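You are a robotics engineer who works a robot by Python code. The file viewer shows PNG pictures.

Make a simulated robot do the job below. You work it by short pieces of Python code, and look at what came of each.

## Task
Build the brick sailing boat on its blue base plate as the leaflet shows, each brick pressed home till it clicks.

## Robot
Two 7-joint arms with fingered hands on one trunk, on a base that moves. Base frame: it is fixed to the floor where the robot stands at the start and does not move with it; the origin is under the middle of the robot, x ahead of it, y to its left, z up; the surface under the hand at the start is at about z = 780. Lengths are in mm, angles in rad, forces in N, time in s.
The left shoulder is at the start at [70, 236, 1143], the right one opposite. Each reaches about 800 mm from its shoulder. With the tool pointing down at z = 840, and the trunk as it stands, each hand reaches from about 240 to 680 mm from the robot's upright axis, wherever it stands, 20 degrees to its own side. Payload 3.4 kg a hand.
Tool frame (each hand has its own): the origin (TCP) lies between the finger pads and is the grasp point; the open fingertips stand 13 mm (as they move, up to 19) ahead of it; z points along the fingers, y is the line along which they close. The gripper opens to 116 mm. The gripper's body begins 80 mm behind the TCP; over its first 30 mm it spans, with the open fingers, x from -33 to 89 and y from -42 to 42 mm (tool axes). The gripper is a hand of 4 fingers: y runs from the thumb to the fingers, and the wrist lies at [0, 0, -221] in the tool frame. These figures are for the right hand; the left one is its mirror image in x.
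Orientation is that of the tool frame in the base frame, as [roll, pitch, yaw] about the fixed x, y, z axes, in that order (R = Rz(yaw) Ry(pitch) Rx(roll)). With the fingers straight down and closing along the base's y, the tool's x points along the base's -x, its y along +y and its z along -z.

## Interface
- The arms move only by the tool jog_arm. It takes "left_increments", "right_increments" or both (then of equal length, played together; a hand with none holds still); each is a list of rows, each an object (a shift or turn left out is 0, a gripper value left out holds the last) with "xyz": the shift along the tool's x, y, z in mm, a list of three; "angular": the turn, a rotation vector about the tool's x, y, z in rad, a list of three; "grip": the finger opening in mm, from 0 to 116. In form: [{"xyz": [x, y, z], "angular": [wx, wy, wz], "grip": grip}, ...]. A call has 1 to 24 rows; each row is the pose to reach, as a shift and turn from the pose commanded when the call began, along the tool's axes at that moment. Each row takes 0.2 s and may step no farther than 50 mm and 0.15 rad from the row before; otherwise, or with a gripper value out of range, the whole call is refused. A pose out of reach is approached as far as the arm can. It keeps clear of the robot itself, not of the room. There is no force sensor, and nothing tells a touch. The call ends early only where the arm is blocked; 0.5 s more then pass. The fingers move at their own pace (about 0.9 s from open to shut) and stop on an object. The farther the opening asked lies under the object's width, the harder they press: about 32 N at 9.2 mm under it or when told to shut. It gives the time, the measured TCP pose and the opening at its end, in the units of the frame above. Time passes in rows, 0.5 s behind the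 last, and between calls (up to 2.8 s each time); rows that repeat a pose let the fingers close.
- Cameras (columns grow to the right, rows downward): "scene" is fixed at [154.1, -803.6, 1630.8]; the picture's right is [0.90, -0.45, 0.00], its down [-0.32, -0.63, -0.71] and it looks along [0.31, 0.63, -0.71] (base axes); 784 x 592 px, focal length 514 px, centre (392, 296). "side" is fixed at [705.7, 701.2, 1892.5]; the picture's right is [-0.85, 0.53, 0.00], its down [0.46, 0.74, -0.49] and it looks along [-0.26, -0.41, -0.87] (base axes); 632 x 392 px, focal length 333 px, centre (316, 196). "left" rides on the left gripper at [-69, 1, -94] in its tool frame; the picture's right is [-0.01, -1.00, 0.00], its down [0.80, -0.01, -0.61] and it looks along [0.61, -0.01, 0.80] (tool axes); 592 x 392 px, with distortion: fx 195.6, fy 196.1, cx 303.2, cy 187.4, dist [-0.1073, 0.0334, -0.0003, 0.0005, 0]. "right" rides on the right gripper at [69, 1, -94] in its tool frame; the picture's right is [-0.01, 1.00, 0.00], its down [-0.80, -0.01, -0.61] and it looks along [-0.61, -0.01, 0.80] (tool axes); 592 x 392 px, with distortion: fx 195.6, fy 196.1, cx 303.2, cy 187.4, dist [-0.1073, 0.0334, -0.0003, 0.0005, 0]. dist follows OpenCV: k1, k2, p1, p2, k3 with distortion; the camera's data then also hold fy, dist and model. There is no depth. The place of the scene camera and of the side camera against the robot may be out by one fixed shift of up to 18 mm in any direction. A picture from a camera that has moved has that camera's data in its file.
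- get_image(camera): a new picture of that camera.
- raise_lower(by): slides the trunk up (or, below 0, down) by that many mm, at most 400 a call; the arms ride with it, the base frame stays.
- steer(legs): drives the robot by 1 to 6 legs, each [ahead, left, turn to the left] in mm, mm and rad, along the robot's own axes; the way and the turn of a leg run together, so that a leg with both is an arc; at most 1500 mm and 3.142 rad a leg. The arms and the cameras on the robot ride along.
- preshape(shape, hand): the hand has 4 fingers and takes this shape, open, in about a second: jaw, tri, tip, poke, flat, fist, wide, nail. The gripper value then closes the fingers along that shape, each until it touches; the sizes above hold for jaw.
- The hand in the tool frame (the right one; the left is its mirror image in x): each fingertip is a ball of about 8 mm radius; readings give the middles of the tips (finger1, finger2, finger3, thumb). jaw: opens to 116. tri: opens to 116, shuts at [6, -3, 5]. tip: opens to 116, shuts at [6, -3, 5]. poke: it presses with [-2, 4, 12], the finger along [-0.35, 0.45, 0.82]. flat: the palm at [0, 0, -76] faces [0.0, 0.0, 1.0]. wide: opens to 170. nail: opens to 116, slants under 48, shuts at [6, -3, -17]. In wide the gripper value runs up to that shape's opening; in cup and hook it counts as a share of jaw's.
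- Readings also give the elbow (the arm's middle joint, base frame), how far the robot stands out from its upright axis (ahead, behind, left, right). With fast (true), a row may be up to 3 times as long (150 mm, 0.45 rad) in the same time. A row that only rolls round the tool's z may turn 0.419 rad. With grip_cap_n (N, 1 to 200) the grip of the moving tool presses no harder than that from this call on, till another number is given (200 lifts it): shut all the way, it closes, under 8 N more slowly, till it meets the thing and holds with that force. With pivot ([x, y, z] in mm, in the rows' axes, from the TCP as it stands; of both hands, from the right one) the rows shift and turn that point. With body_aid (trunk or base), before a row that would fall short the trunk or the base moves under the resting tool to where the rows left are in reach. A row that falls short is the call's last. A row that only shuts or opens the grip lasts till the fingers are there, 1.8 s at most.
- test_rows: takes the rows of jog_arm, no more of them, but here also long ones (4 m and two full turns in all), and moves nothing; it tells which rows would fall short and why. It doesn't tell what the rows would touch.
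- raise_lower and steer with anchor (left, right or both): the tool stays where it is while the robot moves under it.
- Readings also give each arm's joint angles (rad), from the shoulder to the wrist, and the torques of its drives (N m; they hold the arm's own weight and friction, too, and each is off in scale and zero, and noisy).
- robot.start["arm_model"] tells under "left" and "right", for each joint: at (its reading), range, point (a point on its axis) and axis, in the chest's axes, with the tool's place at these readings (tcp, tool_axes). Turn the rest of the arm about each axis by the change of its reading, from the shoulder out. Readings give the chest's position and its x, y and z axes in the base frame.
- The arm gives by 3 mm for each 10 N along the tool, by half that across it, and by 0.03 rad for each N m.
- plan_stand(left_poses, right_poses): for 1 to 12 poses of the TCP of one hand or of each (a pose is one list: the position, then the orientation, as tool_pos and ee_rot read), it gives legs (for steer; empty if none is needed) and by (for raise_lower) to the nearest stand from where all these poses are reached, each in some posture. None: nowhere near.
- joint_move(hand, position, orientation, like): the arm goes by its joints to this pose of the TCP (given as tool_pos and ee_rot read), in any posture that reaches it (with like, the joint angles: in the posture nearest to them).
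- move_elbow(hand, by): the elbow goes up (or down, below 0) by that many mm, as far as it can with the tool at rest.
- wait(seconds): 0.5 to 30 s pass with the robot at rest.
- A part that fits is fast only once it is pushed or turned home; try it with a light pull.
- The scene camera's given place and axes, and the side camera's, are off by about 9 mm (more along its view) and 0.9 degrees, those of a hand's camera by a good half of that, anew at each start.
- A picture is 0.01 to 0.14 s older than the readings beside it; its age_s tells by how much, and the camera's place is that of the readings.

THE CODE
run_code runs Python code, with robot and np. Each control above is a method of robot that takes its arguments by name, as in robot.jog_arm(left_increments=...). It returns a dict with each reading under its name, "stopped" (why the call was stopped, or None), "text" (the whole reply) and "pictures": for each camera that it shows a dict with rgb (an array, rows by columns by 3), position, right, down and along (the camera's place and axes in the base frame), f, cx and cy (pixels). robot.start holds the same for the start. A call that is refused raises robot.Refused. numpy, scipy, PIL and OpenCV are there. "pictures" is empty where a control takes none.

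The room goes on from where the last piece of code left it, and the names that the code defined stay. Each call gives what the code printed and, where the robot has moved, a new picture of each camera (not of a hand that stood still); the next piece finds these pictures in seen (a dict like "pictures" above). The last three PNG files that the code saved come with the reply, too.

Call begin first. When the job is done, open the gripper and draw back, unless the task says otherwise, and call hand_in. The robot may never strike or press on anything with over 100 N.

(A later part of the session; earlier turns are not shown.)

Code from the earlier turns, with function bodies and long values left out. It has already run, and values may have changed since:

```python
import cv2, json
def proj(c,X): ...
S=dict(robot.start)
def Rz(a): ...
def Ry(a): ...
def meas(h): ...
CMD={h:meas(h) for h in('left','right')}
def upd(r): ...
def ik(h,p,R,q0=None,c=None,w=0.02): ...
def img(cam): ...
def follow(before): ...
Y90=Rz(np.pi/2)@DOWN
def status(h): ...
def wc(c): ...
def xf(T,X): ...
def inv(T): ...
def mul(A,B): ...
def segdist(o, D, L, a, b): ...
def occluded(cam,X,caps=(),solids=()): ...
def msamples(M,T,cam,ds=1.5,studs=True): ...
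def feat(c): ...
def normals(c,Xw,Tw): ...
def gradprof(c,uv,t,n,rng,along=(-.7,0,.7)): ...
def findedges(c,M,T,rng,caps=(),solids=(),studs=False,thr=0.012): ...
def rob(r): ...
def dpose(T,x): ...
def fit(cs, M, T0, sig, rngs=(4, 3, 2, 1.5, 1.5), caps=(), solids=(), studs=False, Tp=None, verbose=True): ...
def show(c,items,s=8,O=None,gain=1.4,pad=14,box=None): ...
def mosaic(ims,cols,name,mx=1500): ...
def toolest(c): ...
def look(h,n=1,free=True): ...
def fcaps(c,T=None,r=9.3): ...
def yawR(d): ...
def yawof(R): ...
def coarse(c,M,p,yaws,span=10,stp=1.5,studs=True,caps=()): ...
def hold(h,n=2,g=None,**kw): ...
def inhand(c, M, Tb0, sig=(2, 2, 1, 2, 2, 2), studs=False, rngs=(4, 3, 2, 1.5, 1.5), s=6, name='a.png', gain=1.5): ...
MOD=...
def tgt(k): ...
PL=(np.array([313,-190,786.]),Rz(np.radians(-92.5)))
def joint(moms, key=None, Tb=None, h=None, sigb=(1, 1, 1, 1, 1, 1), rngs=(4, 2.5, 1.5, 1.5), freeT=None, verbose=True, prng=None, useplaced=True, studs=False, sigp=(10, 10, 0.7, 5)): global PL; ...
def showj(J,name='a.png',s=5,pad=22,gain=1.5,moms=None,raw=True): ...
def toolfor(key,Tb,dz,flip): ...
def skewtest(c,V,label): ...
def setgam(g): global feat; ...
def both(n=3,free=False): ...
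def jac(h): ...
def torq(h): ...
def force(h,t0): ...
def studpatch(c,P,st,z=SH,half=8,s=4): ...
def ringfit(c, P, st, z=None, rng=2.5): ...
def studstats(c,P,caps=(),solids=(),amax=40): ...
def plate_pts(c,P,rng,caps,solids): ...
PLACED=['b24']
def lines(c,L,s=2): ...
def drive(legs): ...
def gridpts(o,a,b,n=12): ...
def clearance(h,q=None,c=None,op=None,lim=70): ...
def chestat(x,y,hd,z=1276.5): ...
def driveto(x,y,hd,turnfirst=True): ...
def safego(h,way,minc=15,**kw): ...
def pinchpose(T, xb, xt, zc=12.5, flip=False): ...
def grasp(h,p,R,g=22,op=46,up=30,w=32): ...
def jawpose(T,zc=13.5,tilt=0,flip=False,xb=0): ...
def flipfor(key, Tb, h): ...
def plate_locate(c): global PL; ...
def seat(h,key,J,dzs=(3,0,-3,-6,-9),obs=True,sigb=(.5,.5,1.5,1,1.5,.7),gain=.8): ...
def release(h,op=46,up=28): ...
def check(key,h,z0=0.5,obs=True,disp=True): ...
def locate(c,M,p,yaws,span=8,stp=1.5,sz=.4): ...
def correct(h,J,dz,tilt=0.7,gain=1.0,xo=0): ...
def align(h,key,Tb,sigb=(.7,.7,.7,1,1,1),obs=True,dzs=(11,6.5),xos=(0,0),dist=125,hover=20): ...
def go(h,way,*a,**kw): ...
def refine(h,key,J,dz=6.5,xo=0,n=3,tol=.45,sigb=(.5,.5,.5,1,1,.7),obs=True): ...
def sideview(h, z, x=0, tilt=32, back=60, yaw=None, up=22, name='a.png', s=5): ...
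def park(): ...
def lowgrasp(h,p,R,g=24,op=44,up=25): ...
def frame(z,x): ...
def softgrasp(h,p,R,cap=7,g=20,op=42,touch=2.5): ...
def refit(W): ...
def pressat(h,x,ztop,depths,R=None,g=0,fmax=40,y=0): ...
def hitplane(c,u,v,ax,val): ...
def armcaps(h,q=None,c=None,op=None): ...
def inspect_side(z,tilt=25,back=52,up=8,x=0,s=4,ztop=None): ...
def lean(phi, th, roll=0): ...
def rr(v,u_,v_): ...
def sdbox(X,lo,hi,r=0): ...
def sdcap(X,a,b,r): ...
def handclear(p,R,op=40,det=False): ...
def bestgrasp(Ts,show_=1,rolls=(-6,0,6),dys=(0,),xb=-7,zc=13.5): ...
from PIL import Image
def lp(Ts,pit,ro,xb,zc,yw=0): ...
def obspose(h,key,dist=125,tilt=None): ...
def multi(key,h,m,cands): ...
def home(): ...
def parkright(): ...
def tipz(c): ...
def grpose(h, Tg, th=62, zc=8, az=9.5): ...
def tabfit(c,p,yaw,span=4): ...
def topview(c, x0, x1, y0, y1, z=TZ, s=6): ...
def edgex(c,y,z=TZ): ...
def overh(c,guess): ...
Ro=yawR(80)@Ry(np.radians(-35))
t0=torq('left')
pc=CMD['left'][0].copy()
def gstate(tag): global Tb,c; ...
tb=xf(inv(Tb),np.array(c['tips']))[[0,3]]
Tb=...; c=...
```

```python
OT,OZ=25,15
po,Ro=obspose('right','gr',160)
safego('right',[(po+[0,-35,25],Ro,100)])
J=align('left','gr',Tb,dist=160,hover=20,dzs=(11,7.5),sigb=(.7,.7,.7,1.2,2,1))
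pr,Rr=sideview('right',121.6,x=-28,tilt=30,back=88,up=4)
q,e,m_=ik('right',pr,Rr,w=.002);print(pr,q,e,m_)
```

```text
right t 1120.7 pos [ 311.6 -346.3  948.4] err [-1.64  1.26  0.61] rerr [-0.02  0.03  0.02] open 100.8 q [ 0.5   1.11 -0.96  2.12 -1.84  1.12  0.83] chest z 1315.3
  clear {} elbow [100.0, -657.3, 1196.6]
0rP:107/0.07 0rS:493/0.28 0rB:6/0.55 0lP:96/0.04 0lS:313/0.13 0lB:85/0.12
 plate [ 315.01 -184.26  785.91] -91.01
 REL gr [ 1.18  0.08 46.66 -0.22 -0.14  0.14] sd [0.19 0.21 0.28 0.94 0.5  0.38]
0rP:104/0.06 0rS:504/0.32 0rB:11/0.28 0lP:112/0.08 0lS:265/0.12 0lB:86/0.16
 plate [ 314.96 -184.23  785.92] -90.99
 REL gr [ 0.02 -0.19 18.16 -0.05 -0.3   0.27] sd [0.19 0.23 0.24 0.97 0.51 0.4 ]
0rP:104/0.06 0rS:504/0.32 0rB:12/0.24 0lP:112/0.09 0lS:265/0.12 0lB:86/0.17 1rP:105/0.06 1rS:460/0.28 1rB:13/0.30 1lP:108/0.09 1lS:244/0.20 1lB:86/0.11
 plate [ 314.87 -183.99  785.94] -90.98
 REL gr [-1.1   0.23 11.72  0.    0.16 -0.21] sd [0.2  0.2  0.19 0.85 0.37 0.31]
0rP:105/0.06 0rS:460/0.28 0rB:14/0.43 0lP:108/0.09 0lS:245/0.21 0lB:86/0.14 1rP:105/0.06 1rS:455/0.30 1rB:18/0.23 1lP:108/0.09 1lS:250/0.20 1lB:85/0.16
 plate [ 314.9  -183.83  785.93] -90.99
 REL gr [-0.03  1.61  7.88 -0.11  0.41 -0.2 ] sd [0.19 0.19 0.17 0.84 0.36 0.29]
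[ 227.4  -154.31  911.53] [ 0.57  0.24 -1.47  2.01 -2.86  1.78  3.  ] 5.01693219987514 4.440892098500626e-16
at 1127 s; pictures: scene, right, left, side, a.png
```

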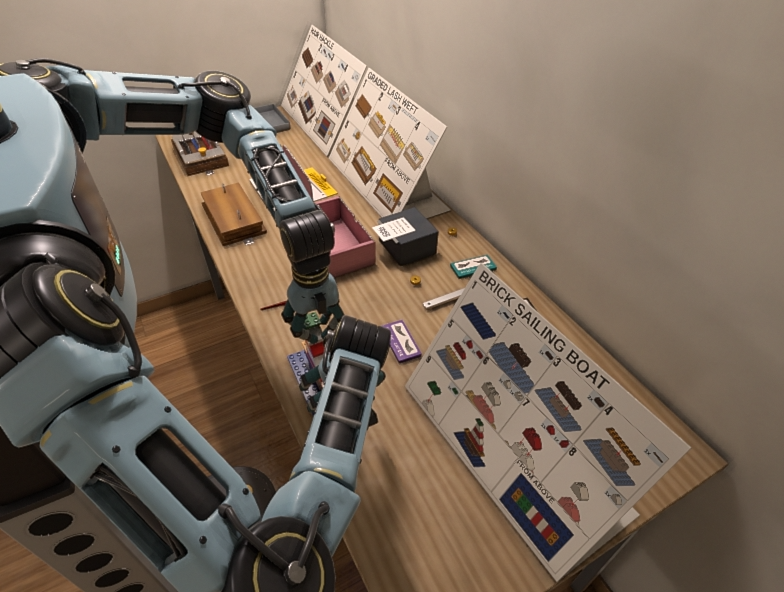

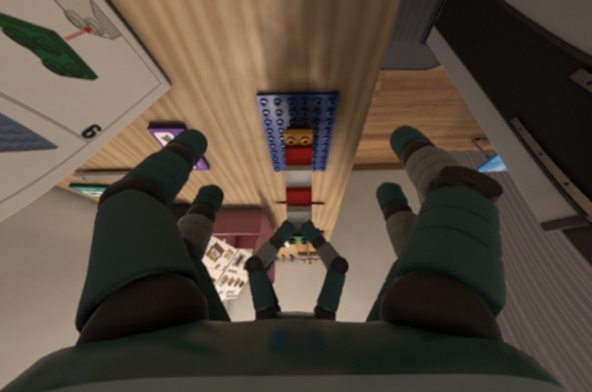

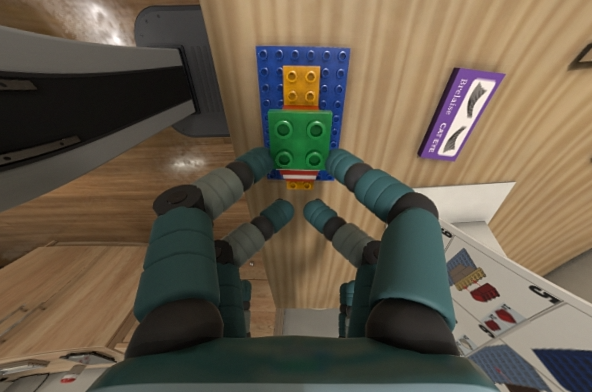

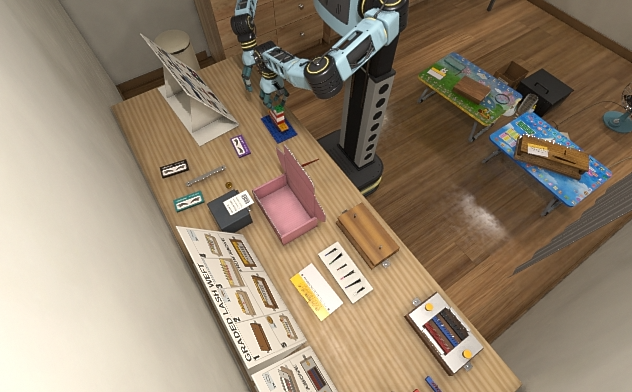

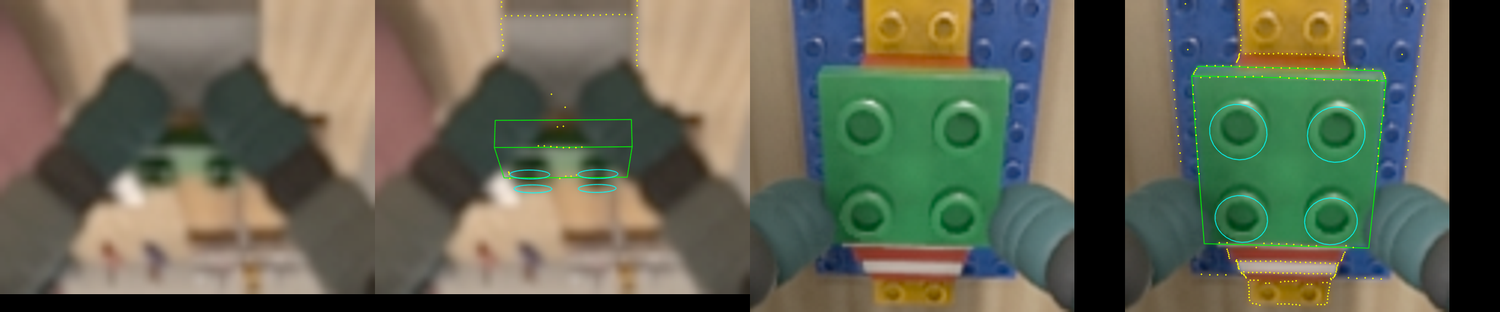

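```python
J=refine('left','gr',J,dz=7,xo=0,n=3,tol=.45,sigb=(.5,.5,.5,1,1.5,.7))
ctr=xf(PL,[-30,0,125])
def rview(yw,tl,back):
    R=yawR(yw)@Ry(np.radians(-tl));return ctr-back*np.array([np.cos(np.radians(yw)),np.sin(np.radians(yw)),0]),R
def armgap(qr,opr=100):
    A=armcaps('left');B=armcaps('right',qr,None,opr);best=(1e9,)
    for k,(a,b,r) in A.items():
        X=a+np.linspace(0,1,12)[:,None]*(b-a)
        for k2,(a2,b2,r2) in B.items():
            t=np.clip((X-a2)@(b2-a2)/max((b2-a2)@(b2-a2),1e-6),0,1);d=np.linalg.norm(X-a2-t[:,None]*(b2-a2),axis=1).min()-r-r2
            if d<best[0]: best=(round(d),k,k2)
    return best
for yw in (0,10,20,30):
    for tl in (25,35):
        p,R=rview(yw,tl,100);q,e,m_=ik('right',p,R,q0=np.array([.6,.3,-1.2,2,-1.8,1,2.3]),w=.002);print(yw,tl,q,round(e,2),round(m_,2),armgap(q),xf((p,R),[0,0,-221]))
```

```text
0rP:105/0.07 0rS:453/0.29 0rB:12/0.23 0lP:110/0.08 0lS:251/0.16 0lB:85/0.15
 plate [ 315.09 -183.76  786.01] -91.0
 REL gr [ 0.77 -0.9   7.18  0.19 -0.58  0.11] sd [0.2  0.19 0.21 0.83 0.51 0.35]
0rP:103/0.07 0rS:450/0.30 0rB:15/0.45 0lP:107/0.09 0lS:265/0.20 0lB:82/0.12
 plate [ 314.85 -184.08  786.04] -90.97
 REL gr [-0.9   1.3   5.86  0.46  0.07  0.28] sd [0.17 0.18 0.21 0.8  0.52 0.34]
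0rP:103/0.08 0rS:456/0.31 0rB:12/0.27 0lP:109/0.09 0lS:246/0.20 0lB:83/0.12
 plate [ 314.75 -184.01  786.04] -90.96
 REL gr [ 0.12 -0.52  7.75  0.06  0.8  -0.27] sd [0.2  0.2  0.21 0.83 0.49 0.32]
0 25 [ 0.53  0.23 -1.46  2.02 -2.86  1.79  3.  ] 3.88 0.0 (5, 'g11', 'g-1-1') [ 121.86 -154.02 1111.33]
0 35 [ 0.61  0.24 -1.52  2.04 -2.86  1.77  3.  ] 6.64 0.0 (-5, 'g11', 'g-1-1') [  88.49 -154.02 1092.07]
10 25 [ 0.62  0.34 -1.58  2.12 -2.86  1.7   3.  ] 2.15 0.0 (12, 'g11', 'g-1-1') [ 124.79 -187.6  1111.33]
10 35 [ 0.7   0.35 -1.64  2.14 -2.86  1.67  3.  ] 5.05 0.0 (4, 'g11', 'g-1-1') [  91.94 -193.39 1092.07]
20 25 [ 0.76  0.45 -1.73  2.21 -2.86  1.57  3.  ] 0.66 0.0 (20, 'g11', 'g-1-1') [ 133.52 -220.16 1111.33]
20 35 [ 0.83  0.46 -1.77  2.23 -2.86  1.53  3.  ] 3.7 0.0 (14, 'g11', 'g-1-1') [ 102.17 -231.57 1092.07]
30 25 [ 0.84  0.57 -1.79  2.27 -2.86  1.42  2.88] 0.0 0.0 (27, 'g11', 'g-1-1') [ 147.77 -250.72 1111.33]
30 35 [ 1.02  0.55 -1.95  2.29 -2.86  1.34  3.  ] 2.65 0.0 (20, 'f11', 'f-1-1') [ 118.87 -267.4  1092.07]
at 1130 s; pictures: scene, side
```

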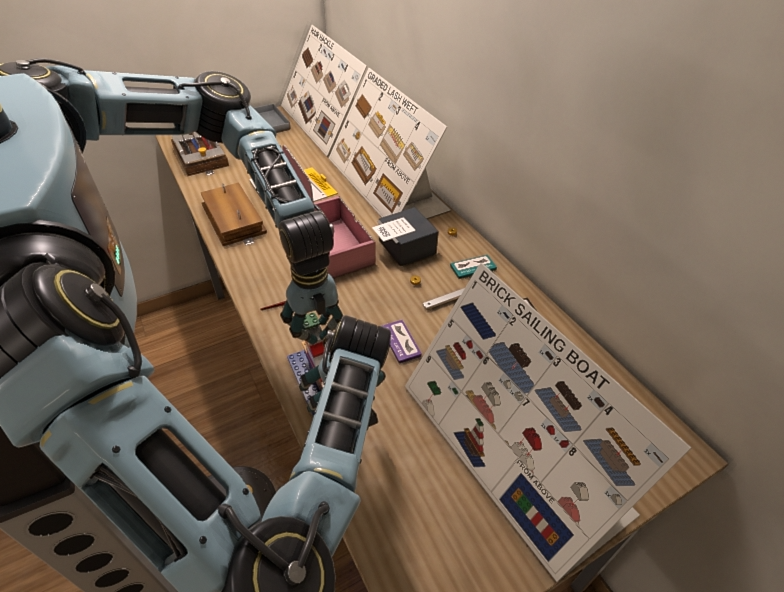

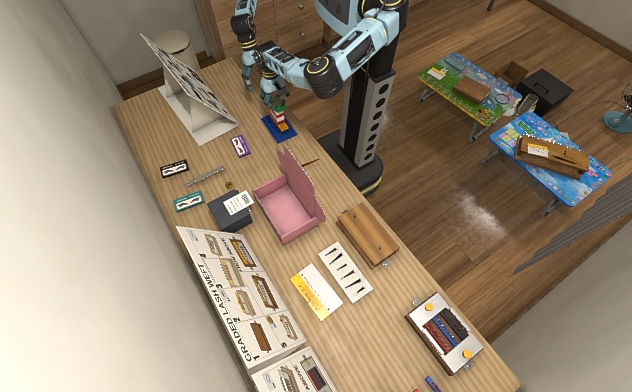

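```python
sg=(.5,.5,1,1,2.5,.7)
def stepz(J,dz,gain=.4):
    go('left',[correct('left',J,dz,gain=gain,tilt=.2)],step=1.5,quiet=True);m=both(2)
    J=joint([m],'gr',J['B'],'left',sigb=sg,sigp=(1,1,.3,.5),verbose=False);F=force('left',t0)
    print('aim %.1f'%dz,'dev',m['left']['T'][0]-CMD['left'][0],'F',F,'REL',J['e'],'B',J['B'][0]);return J,F
t0=torq('left')
for i in range(6):
    J,F=stepz(J,5.6)
    if abs(J['e'][0])<.5 and abs(J['e'][1])<.5: break
if abs(J['e'][0])<.7 and abs(J['e'][1])<.7:
    p0,R0=CMD['left'];z0=J['e'][2]
    for dz in (3.5,2,.5,-1,-2.5):
        r=go('left',[(p0+[0,0,dz-z0],R0)],step=1,quiet=True);m=both(2)
        J=joint([m],'gr',J['B'],'left',sigb=(.6,.5,1.5,1,3.5,.7),sigp=(1,1,.3,.5),verbose=False);F=force('left',t0)
        print('dz %.1f'%dz,'dev',m['left']['T'][0]-CMD['left'][0],'F',F,'REL',J['e'],'B',J['B'][0])
        if r['stopped'] or abs(J['e'][4])>7 or (F[2]>4 and J['e'][2]>4) or J['B'][0][2]<7: break
showj(J)
```

```text
aim 5.6 dev [0.31 0.69 0.37] F [ 0.22 -0.97 -0.45] REL [ 0.3  -1.5   5.94 -0.15  0.17 -0.37] B [-29.53  -0.35   9.95]
aim 5.6 dev [ 0.92 -0.27  0.5 ] F [-0.01  0.23 -0.02] REL [ 0.37 -0.85  6.5   0.15  0.42  0.1 ] B [-29.65  -0.3    9.82]
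aim 5.6 dev [0.99 0.79 1.24] F [ 0.1  -0.74  0.55] REL [-0.68  0.01  5.88  0.17 -0.19  0.16] B [-29.65  -0.28   9.59]
aim 5.6 dev [0.65 0.64 1.18] F [0.48 0.45 0.01] REL [-0.25  0.1   4.96  0.01 -0.61  0.11] B [-29.51  -0.25   9.81]
dz 3.5 dev [1.06 1.13 1.41] F [ 0.22 -0.07  0.3 ] REL [ 0.14  0.28  3.49 -0.05 -0.79  0.04] B [-29.53  -0.25   9.8 ]
dz 2.0 dev [ 1.53 -0.32  1.31] F [-0.71  1.28  1.45] REL [-0.31 -0.18  3.17  0.21  2.73 -0.03] B [-29.87  -0.19   8.82]
dz 0.5 dev [1.05 0.58 1.72] F [-0.52 -0.42  2.41] REL [-0.34 -0.13  3.08  0.12  4.61  0.  ] B [-29.77  -0.13   7.96]
dz -1.0 dev [1.14 0.45 2.  ] F [0.48 0.34 4.61] REL [-0.44 -0.14  3.19  0.05  7.94 -0.2 ] B [-30.19  -0.45   6.48]
at 1139 s; pictures: scene, left, side, a.png
```

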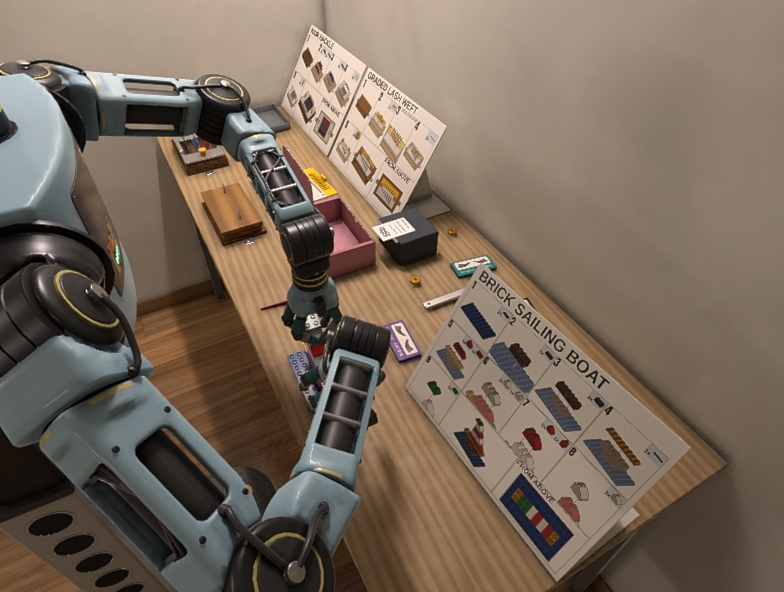

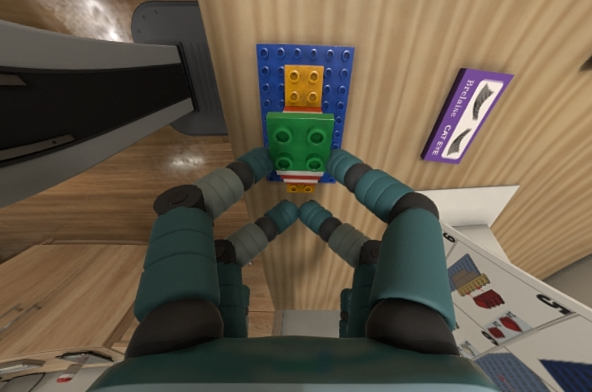

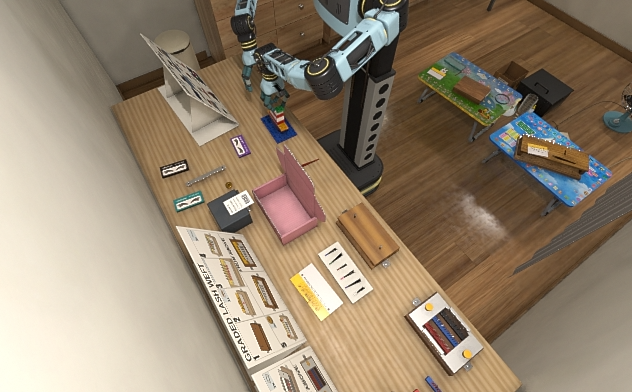

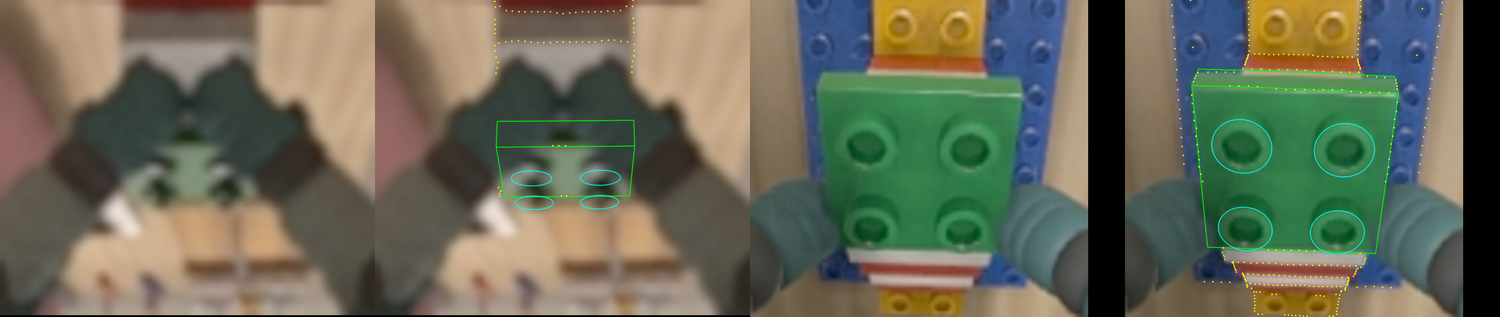

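```python
go('left',[(CMD['left'][0]+[0,0,1.2],None)],step=.6,quiet=True);print(force('left',t0))
go('left',[(None,None,28),(None,None,34),(None,None,46)],quiet=True)
go('left',[(CMD['left'][0]+[0,0,12],None)],step=4,quiet=True);go('left',[(CMD['left'][0]+[0,0,14],None)],step=7,quiet=True)
m=both(3,free=True);J2=multi('gr','left',m,[(3,7),(2,0)]);showj(J2)
```

```text
[ 0.09 -0.05  1.34]
0rP:100/0.06 0rS:487/0.31 0rB:94/0.17 0lP:137/0.11 0lS:285/0.19 0lB:99/0.42
 plate [ 315.25 -185.8   786.11] -91.18
 REL gr [-0.35 -0.7   1.2   0.17  0.79  1.05] sd [0.22 0.13 0.25 0.82 0.88 0.33]
0rP:100/0.06 0rS:486/0.31 0rB:93/0.19 0lP:137/0.11 0lS:289/0.19 0lB:99/0.36
 plate [ 315.25 -185.8   786.1 ] -91.18
 REL gr [ 0.32 -0.73  0.72  0.44 -1.96  1.24] sd [0.22 0.13 0.29 0.78 0.96 0.33]
at 1144 s; pictures: scene, left, side, a.png
```

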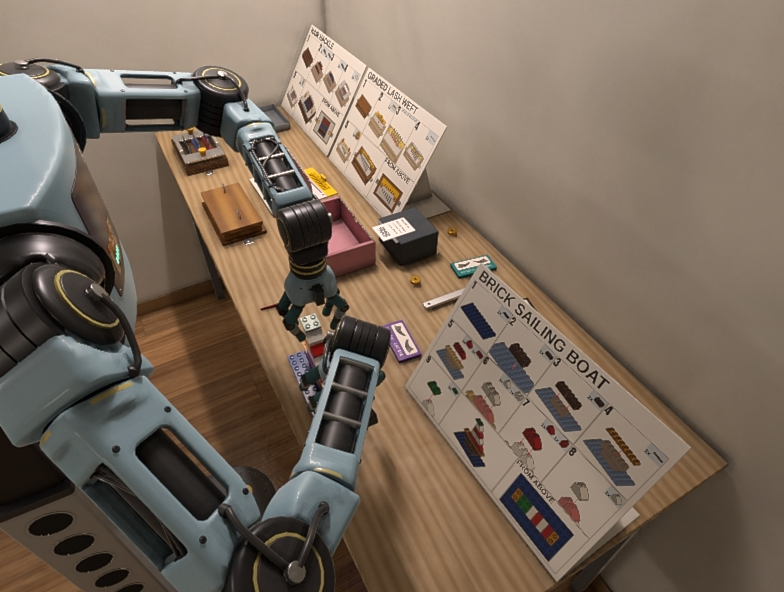

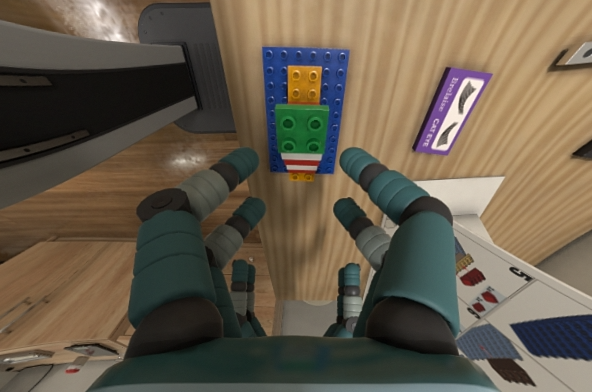

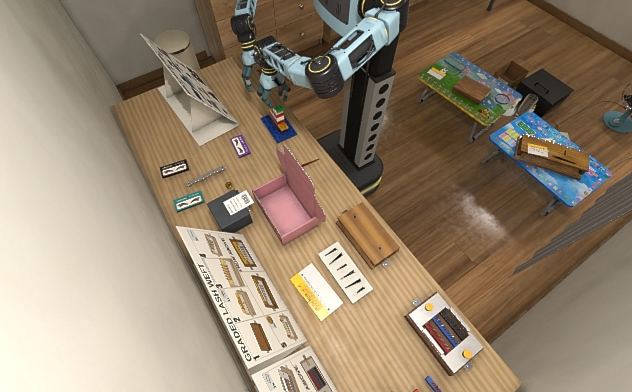

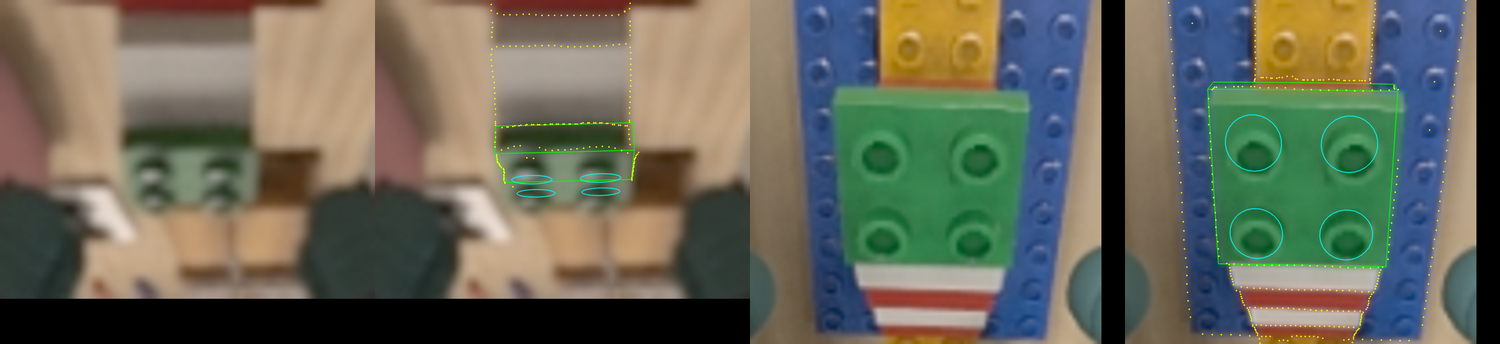

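```python
J2=multi('gr','left',m,[(3.5,11),(4.5,16),(4,13)]);showj(J2)
```

```text
0rP:100/0.06 0rS:488/0.31 0rB:88/0.17 0lP:135/0.09 0lS:298/0.19 0lB:103/0.13
 plate [ 315.24 -185.96  786.06] -91.19
 REL gr [-0.57 -0.35  4.12  0.24 12.27  0.07] sd [0.17 0.12 0.19 0.63 0.52 0.27]
0rP:100/0.06 0rS:488/0.31 0rB:88/0.17 0lP:135/0.09 0lS:298/0.19 0lB:103/0.14
 plate [ 315.24 -185.96  786.06] -91.19
 REL gr [-0.59 -0.35  4.15  0.27 12.38  0.07] sd [0.17 0.12 0.19 0.63 0.52 0.27]
0rP:100/0.06 0rS:488/0.31 0rB:88/0.17 0lP:135/0.09 0lS:298/0.19 0lB:103/0.14
 plate [ 315.24 -185.96  786.06] -91.19
 REL gr [-0.57 -0.35  4.13  0.25 12.31  0.07] sd [0.17 0.12 0.19 0.63 0.52 0.27]
at 1144 s; pictures: a.png
```

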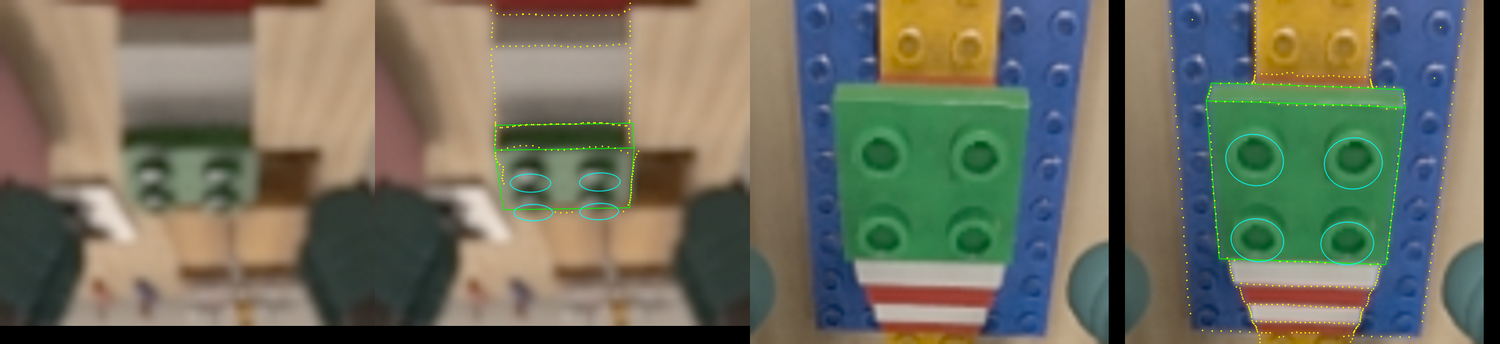

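```python
pressat('left',-6.5,135,[-1,1,3,5,7,9],g=2,fmax=12)
go('left',[(CMD['left'][0]+PL[1]@[-5,0,8],None,60)],quiet=True)
m=both(3,free=True);J2=multi('gr','left',m,[(3,8),(1,3),(0,0)]);showj(J2)
```

```text
d  -1.0 tool z 1.2 lat [ 1.12 -0.62] F [-0.92  1.35  1.55]
d   1.0 tool z 0.8 lat [ 0.18 -0.25] F [-0.8   1.34  5.55]
d   3.0 tool z -0.7 lat [ 1.2  -0.46] F [-1.57  2.24  7.4 ]
d   5.0 tool z -1.1 lat [ 0.78 -0.36] F [-0.05  0.83  6.78]
d   7.0 tool z -2.1 lat [1.13 0.25] F [ 0.58  2.05 11.  ]
d   9.0 tool z -2.3 lat [0.97 0.3 ] F [-0.48  0.89 15.64]
0rP:103/0.06 0rS:478/0.27 0rB:73/0.20 0lP:141/0.07 0lS:305/0.17 0lB:109/0.10
 plate [ 315.14 -185.64  785.99] -91.13
 REL gr [-0.12 -0.42 -0.36 -0.07  2.6   0.18] sd [0.18 0.13 0.21 0.73 0.52 0.27]
0rP:103/0.06 0rS:478/0.27 0rB:73/0.20 0lP:141/0.07 0lS:305/0.17 0lB:109/0.11
 plate [ 315.14 -185.65  785.99] -91.13
 REL gr [-0.1  -0.42 -0.39 -0.07  2.5   0.18] sd [0.18 0.13 0.21 0.73 0.51 0.27]
0rP:103/0.06 0rS:478/0.27 0rB:73/0.20 0lP:141/0.07 0lS:305/0.17 0lB:109/0.11
 plate [ 315.14 -185.65  785.99] -91.13
 REL gr [-0.09 -0.42 -0.41 -0.07  2.44  0.18] sd [0.18 0.13 0.21 0.73 0.51 0.27]
at 1157 s; pictures: scene, left, side, a.png
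```

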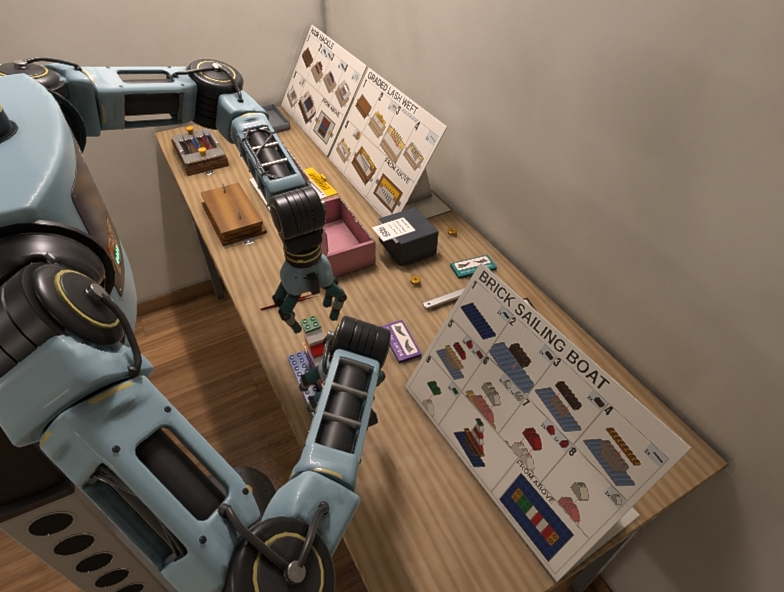

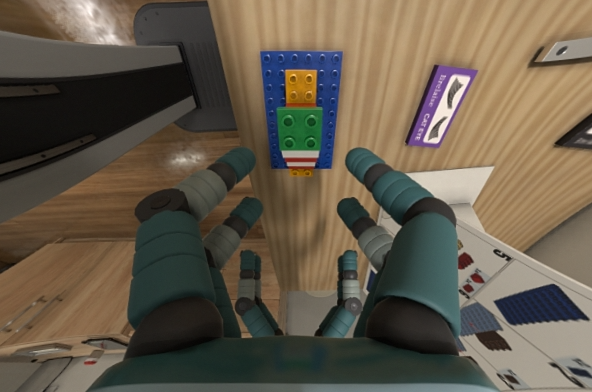

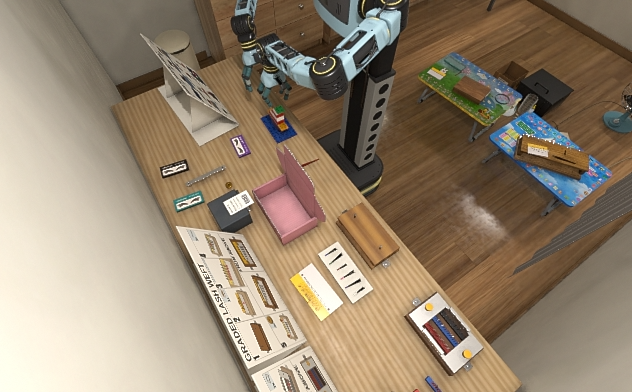

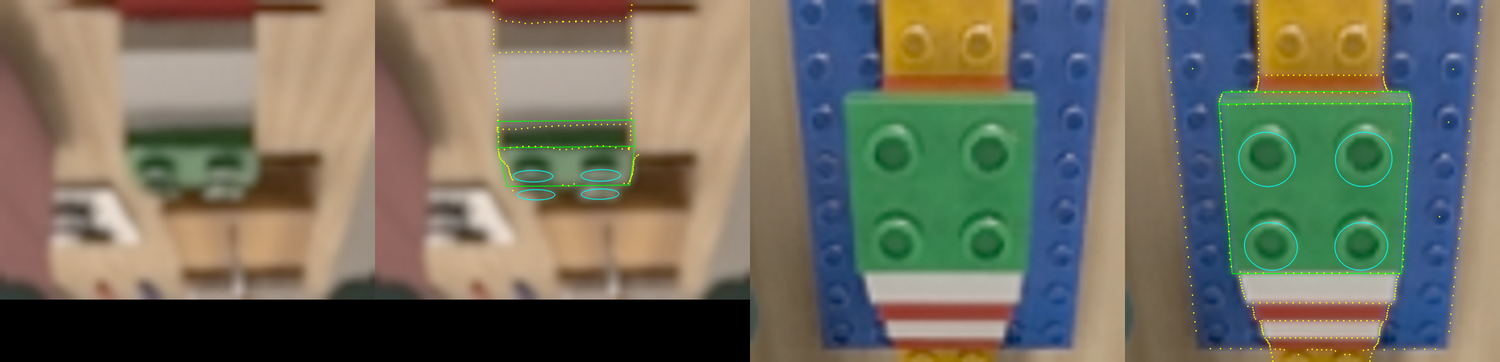

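```python
pressat('left',-7,132.5,[1,4,7,9],g=2,fmax=20)
go('left',[(CMD['left'][0]+PL[1]@[-5,0,12],None,60)],quiet=True)
m=both(3,free=True);J2=multi('gr','left',m,[(0,0)]);PLACED.append('gr')
pr=CMD['right'][0];safego('right',[(pr+[0,-60,35],CMD['right'][1],46),([290,-480,1005],Y90)])
cc=inspect_side(108,tilt=30,back=60,ztop=150,s=4,x=-8)
uv=proj(cc,xf(PL,np.array([[-58,-16,140],[22,-16,78.]])));u0,u1=sorted(uv[:,0].astype(int));v0,v1=sorted(uv[:,1].astype(int))
Image.fromarray(cv2.resize(cc['rgb'][v0-6:v1+10,u0:u1],None,fx=11,fy=11,interpolation=cv2.INTER_CUBIC)[::-1,::-1]).save('b.png')
```

```text
d   1.0 tool z 1.0 lat [-0.17  0.97] F [-0.83  2.43  5.96]
d   4.0 tool z 0.7 lat [-0.38  0.96] F [-1.3   3.22 11.5 ]
d   7.0 tool z 0.5 lat [-1.19  0.64] F [-2.87  4.85 20.22]
0rP:105/0.06 0rS:483/0.25 0rB:76/0.26 0lP:141/0.06 0lS:308/0.21 0lB:108/0.11
 plate [ 314.66 -185.52  785.94] -91.04
 REL gr [-0.21 -0.38 -0.21  0.08  3.03  0.06] sd [0.19 0.13 0.22 0.77 0.57 0.28]
right t 1170.2 pos [ 292.9 -477.4 1004.1] err [ 2.9  2.6 -0.9] rerr [ 0.17  0.15 -0.24] open 44.8 q [ 0.6   1.39 -0.88  2.29 -1.86  1.47  0.87] chest z 1313.6
  clear {} elbow [74.3, -688.2, 1266.3]
0lP:84/0.10 0lS:1048/0.26
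 plate [ 315.23 -185.41  785.62] -91.09
at 1178 s; pictures: scene, right, left, side, a.png, b.png
```

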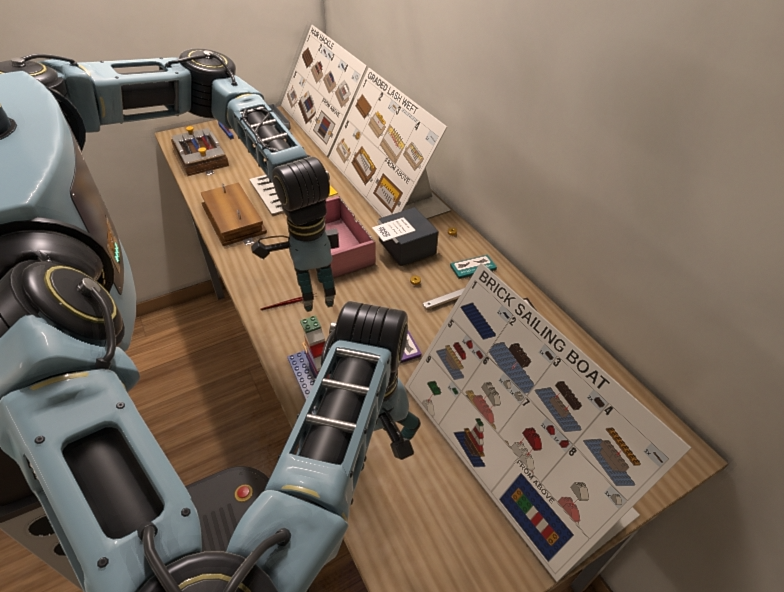

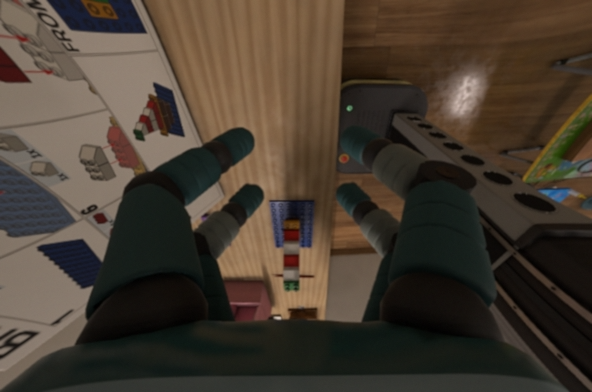

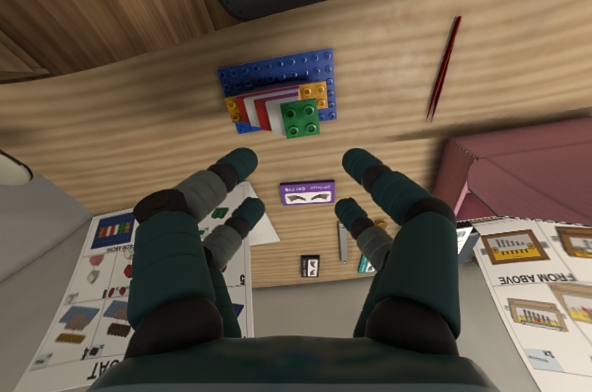

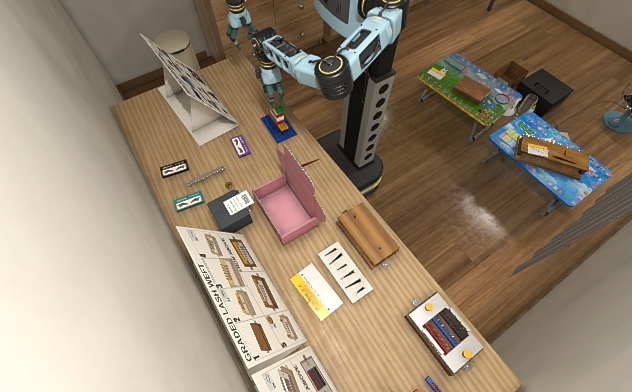

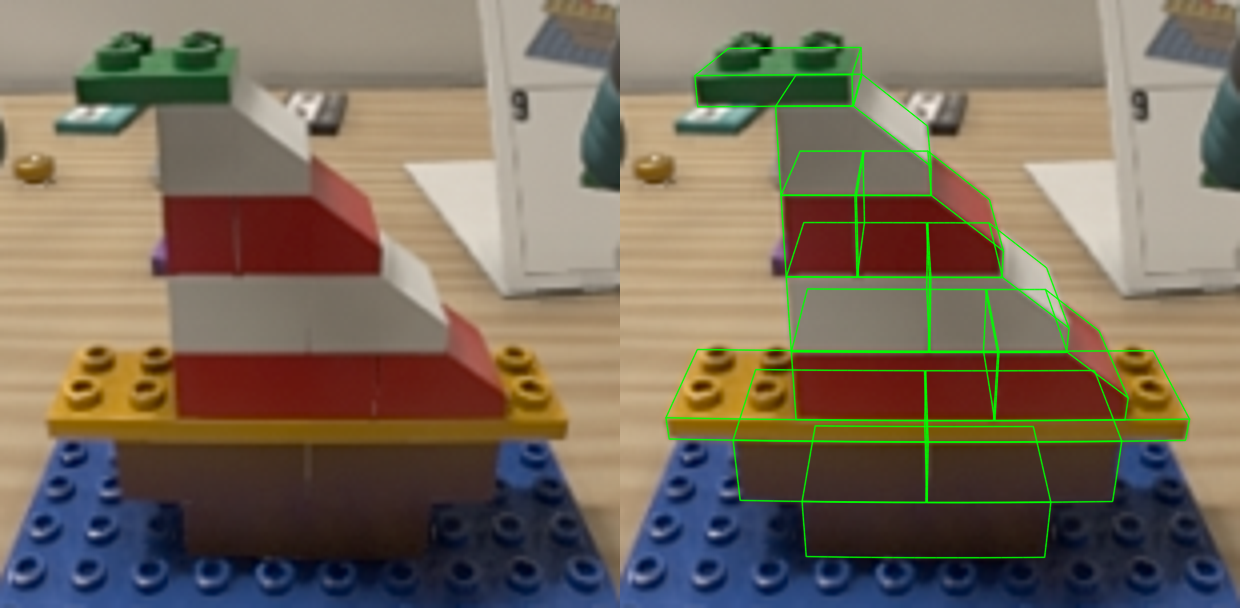

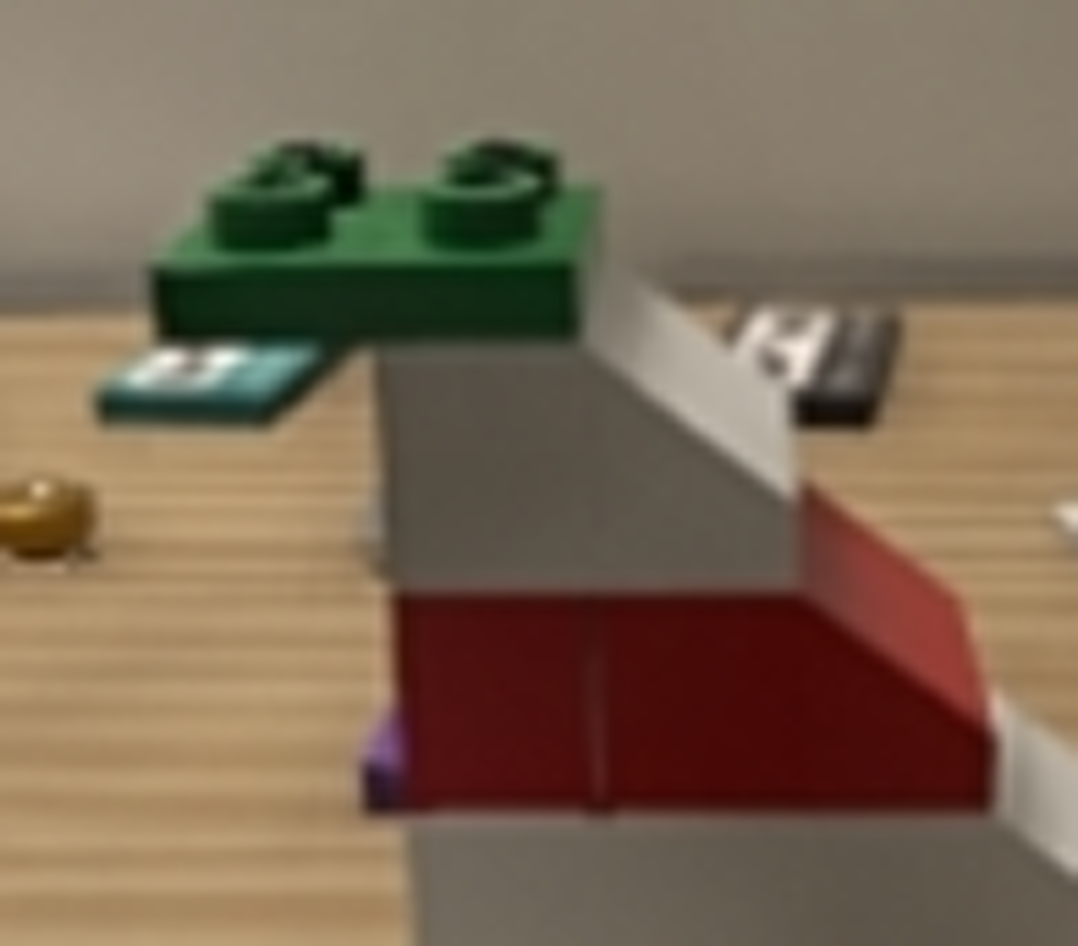

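```python
go('left',[([315,-120,1000],yawR(130),60),([300,-60,1020],yawR(100))],quiet=True)
s0=robot.start['pictures'];print(s0.keys())
out=[]
for n in ('scene','side'):
    a=s0[n]['rgb'];b=img(n)['rgb'];out.append((a,b))
Image.fromarray(np.hstack([cv2.resize(x[90:470,140:520],None,fx=1.95,fy=1.95,interpolation=cv2.INTER_CUBIC) for x in out[0]])).save('a.png')
Image.fromarray(np.hstack([cv2.resize(x[40:392,150:500],None,fx=2.1,fy=2.1,interpolation=cv2.INTER_CUBIC) for x in out[1]])).save('b.png')
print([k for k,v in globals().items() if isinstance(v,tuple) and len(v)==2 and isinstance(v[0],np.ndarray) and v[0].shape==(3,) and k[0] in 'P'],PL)
```

```text
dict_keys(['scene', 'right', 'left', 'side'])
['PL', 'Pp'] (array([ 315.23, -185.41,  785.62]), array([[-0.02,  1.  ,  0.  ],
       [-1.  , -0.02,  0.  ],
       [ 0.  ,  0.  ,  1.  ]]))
at 1181 s; pictures: scene, left, side, a.png, b.png
```

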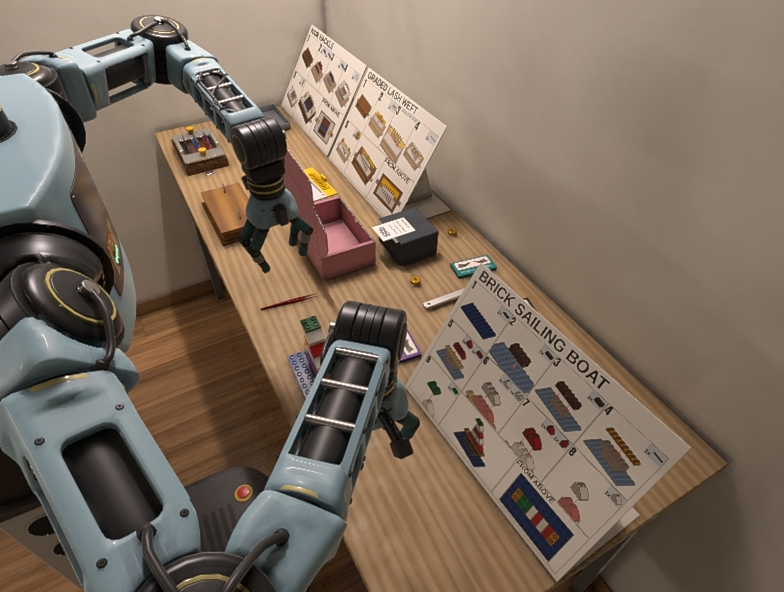

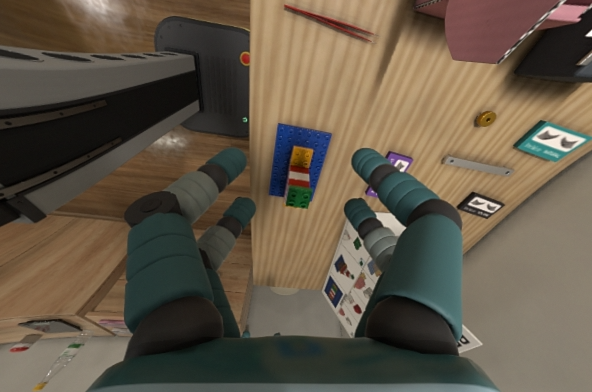

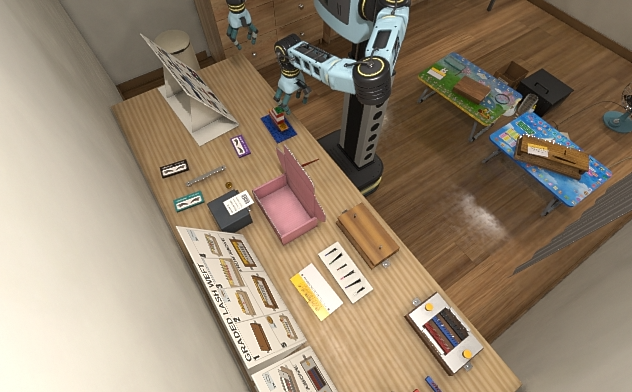

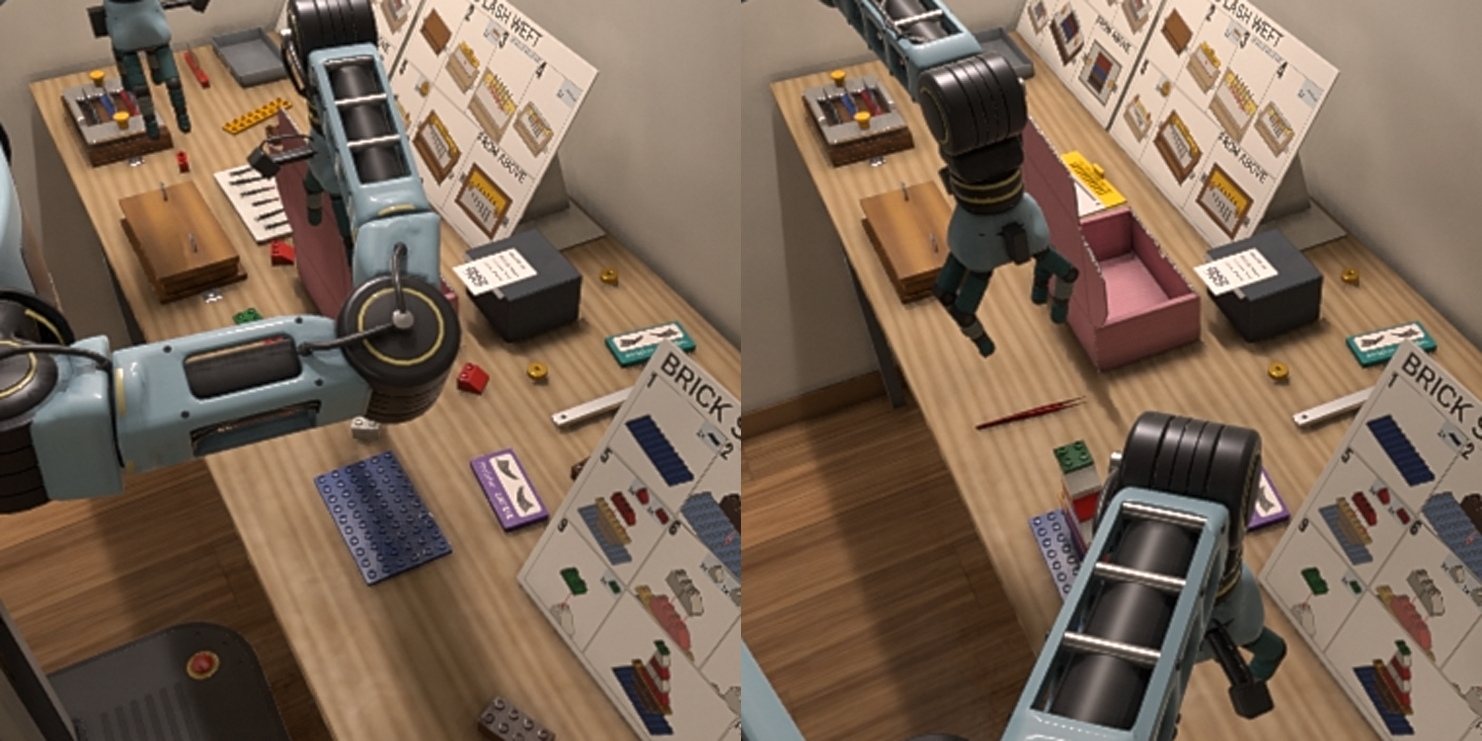

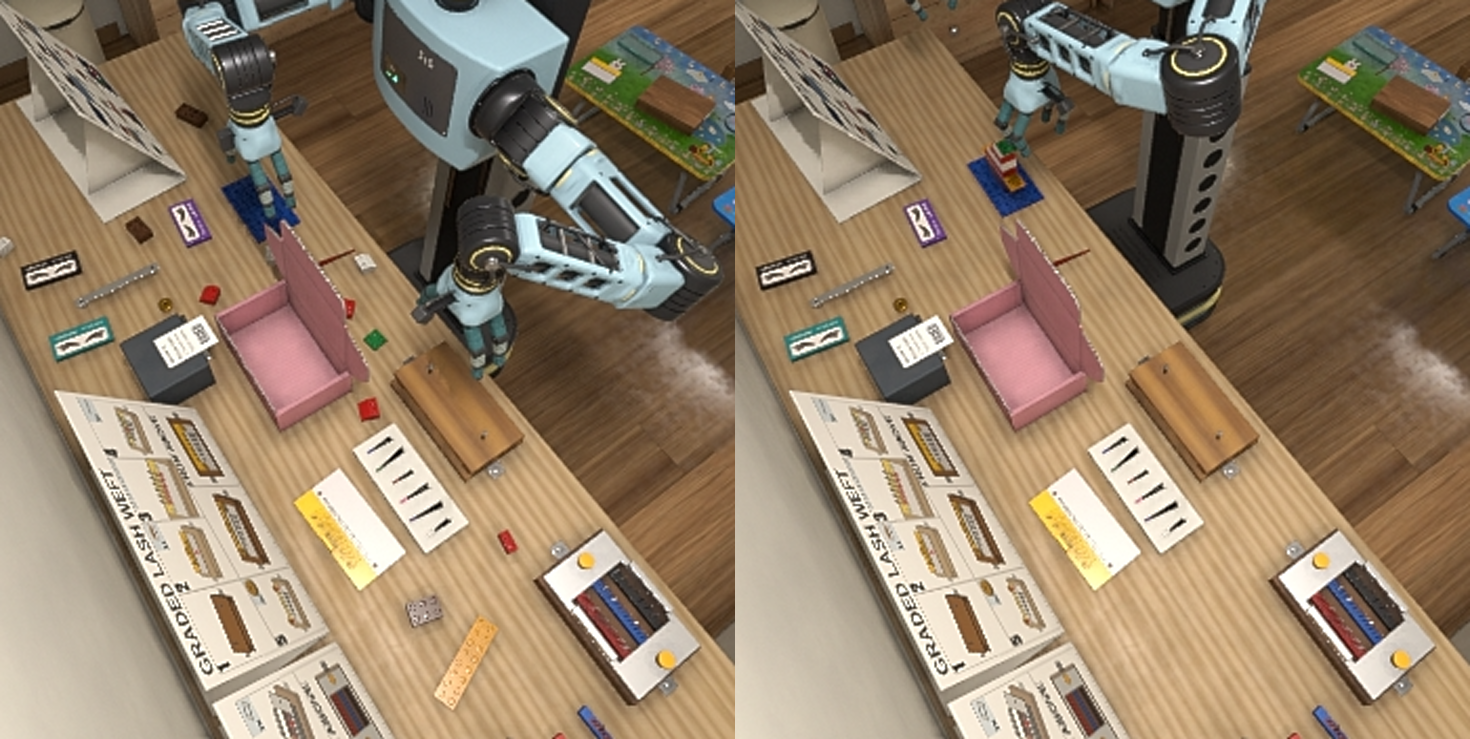

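```python
sc=s0['scene']
def bp(cam,uv,z):
    d=np.array(cam['along'])+np.array(cam['right'])*(uv[0]-cam['cx'])/cam['f']+np.array(cam['down'])*(uv[1]-cam['cy'])/cam['f'];p=np.array(cam['position']);return p+d*(z-p[2])/d[2]
A=np.array([bp(sc,u,785) for u in ((302.1,335.6),(340,320.8),(371.8,371.5),(329.2,389))]);print(A,A.mean(0),np.degrees(np.arctan2(*(A[3]+A[2]-A[0]-A[1])[[1,0]])))
Bn=np.array([bp(sc,u,785) for u in ((287,355),(358,398),(312,415))]);print(Bn,(Bn[0]+Bn[1])/2)
print('shift',(A[0]+A[2])/2-(Bn[0]+Bn[1])/2)
print([bp(sc,u,783) for u in ((381,326),(399,361),(261,309),(318,294))])
```

```text
[[ 302.25  -70.6   785.  ]
 [ 391.92  -67.16  785.  ]
 [ 396.78 -224.25  785.  ]
 [ 303.83 -225.39  785.  ]] [ 348.7  -146.85  785.  ] -88.81791455670192
[[ 256.28 -106.97  785.  ]
 [ 346.16 -269.79  785.  ]
 [ 253.11 -265.75  785.  ]] [ 301.22 -188.38  785.  ]
shift [48.3  40.96  0.  ]
[array([ 467.41, -119.94,  783.  ]), array([ 459.  , -223.68,  783.  ]), array([245.54,  48.08, 783.  ]), array([378.65,  35.8 , 783.  ])]
at 1181 s; pictures: none, as the robot has not moved
```

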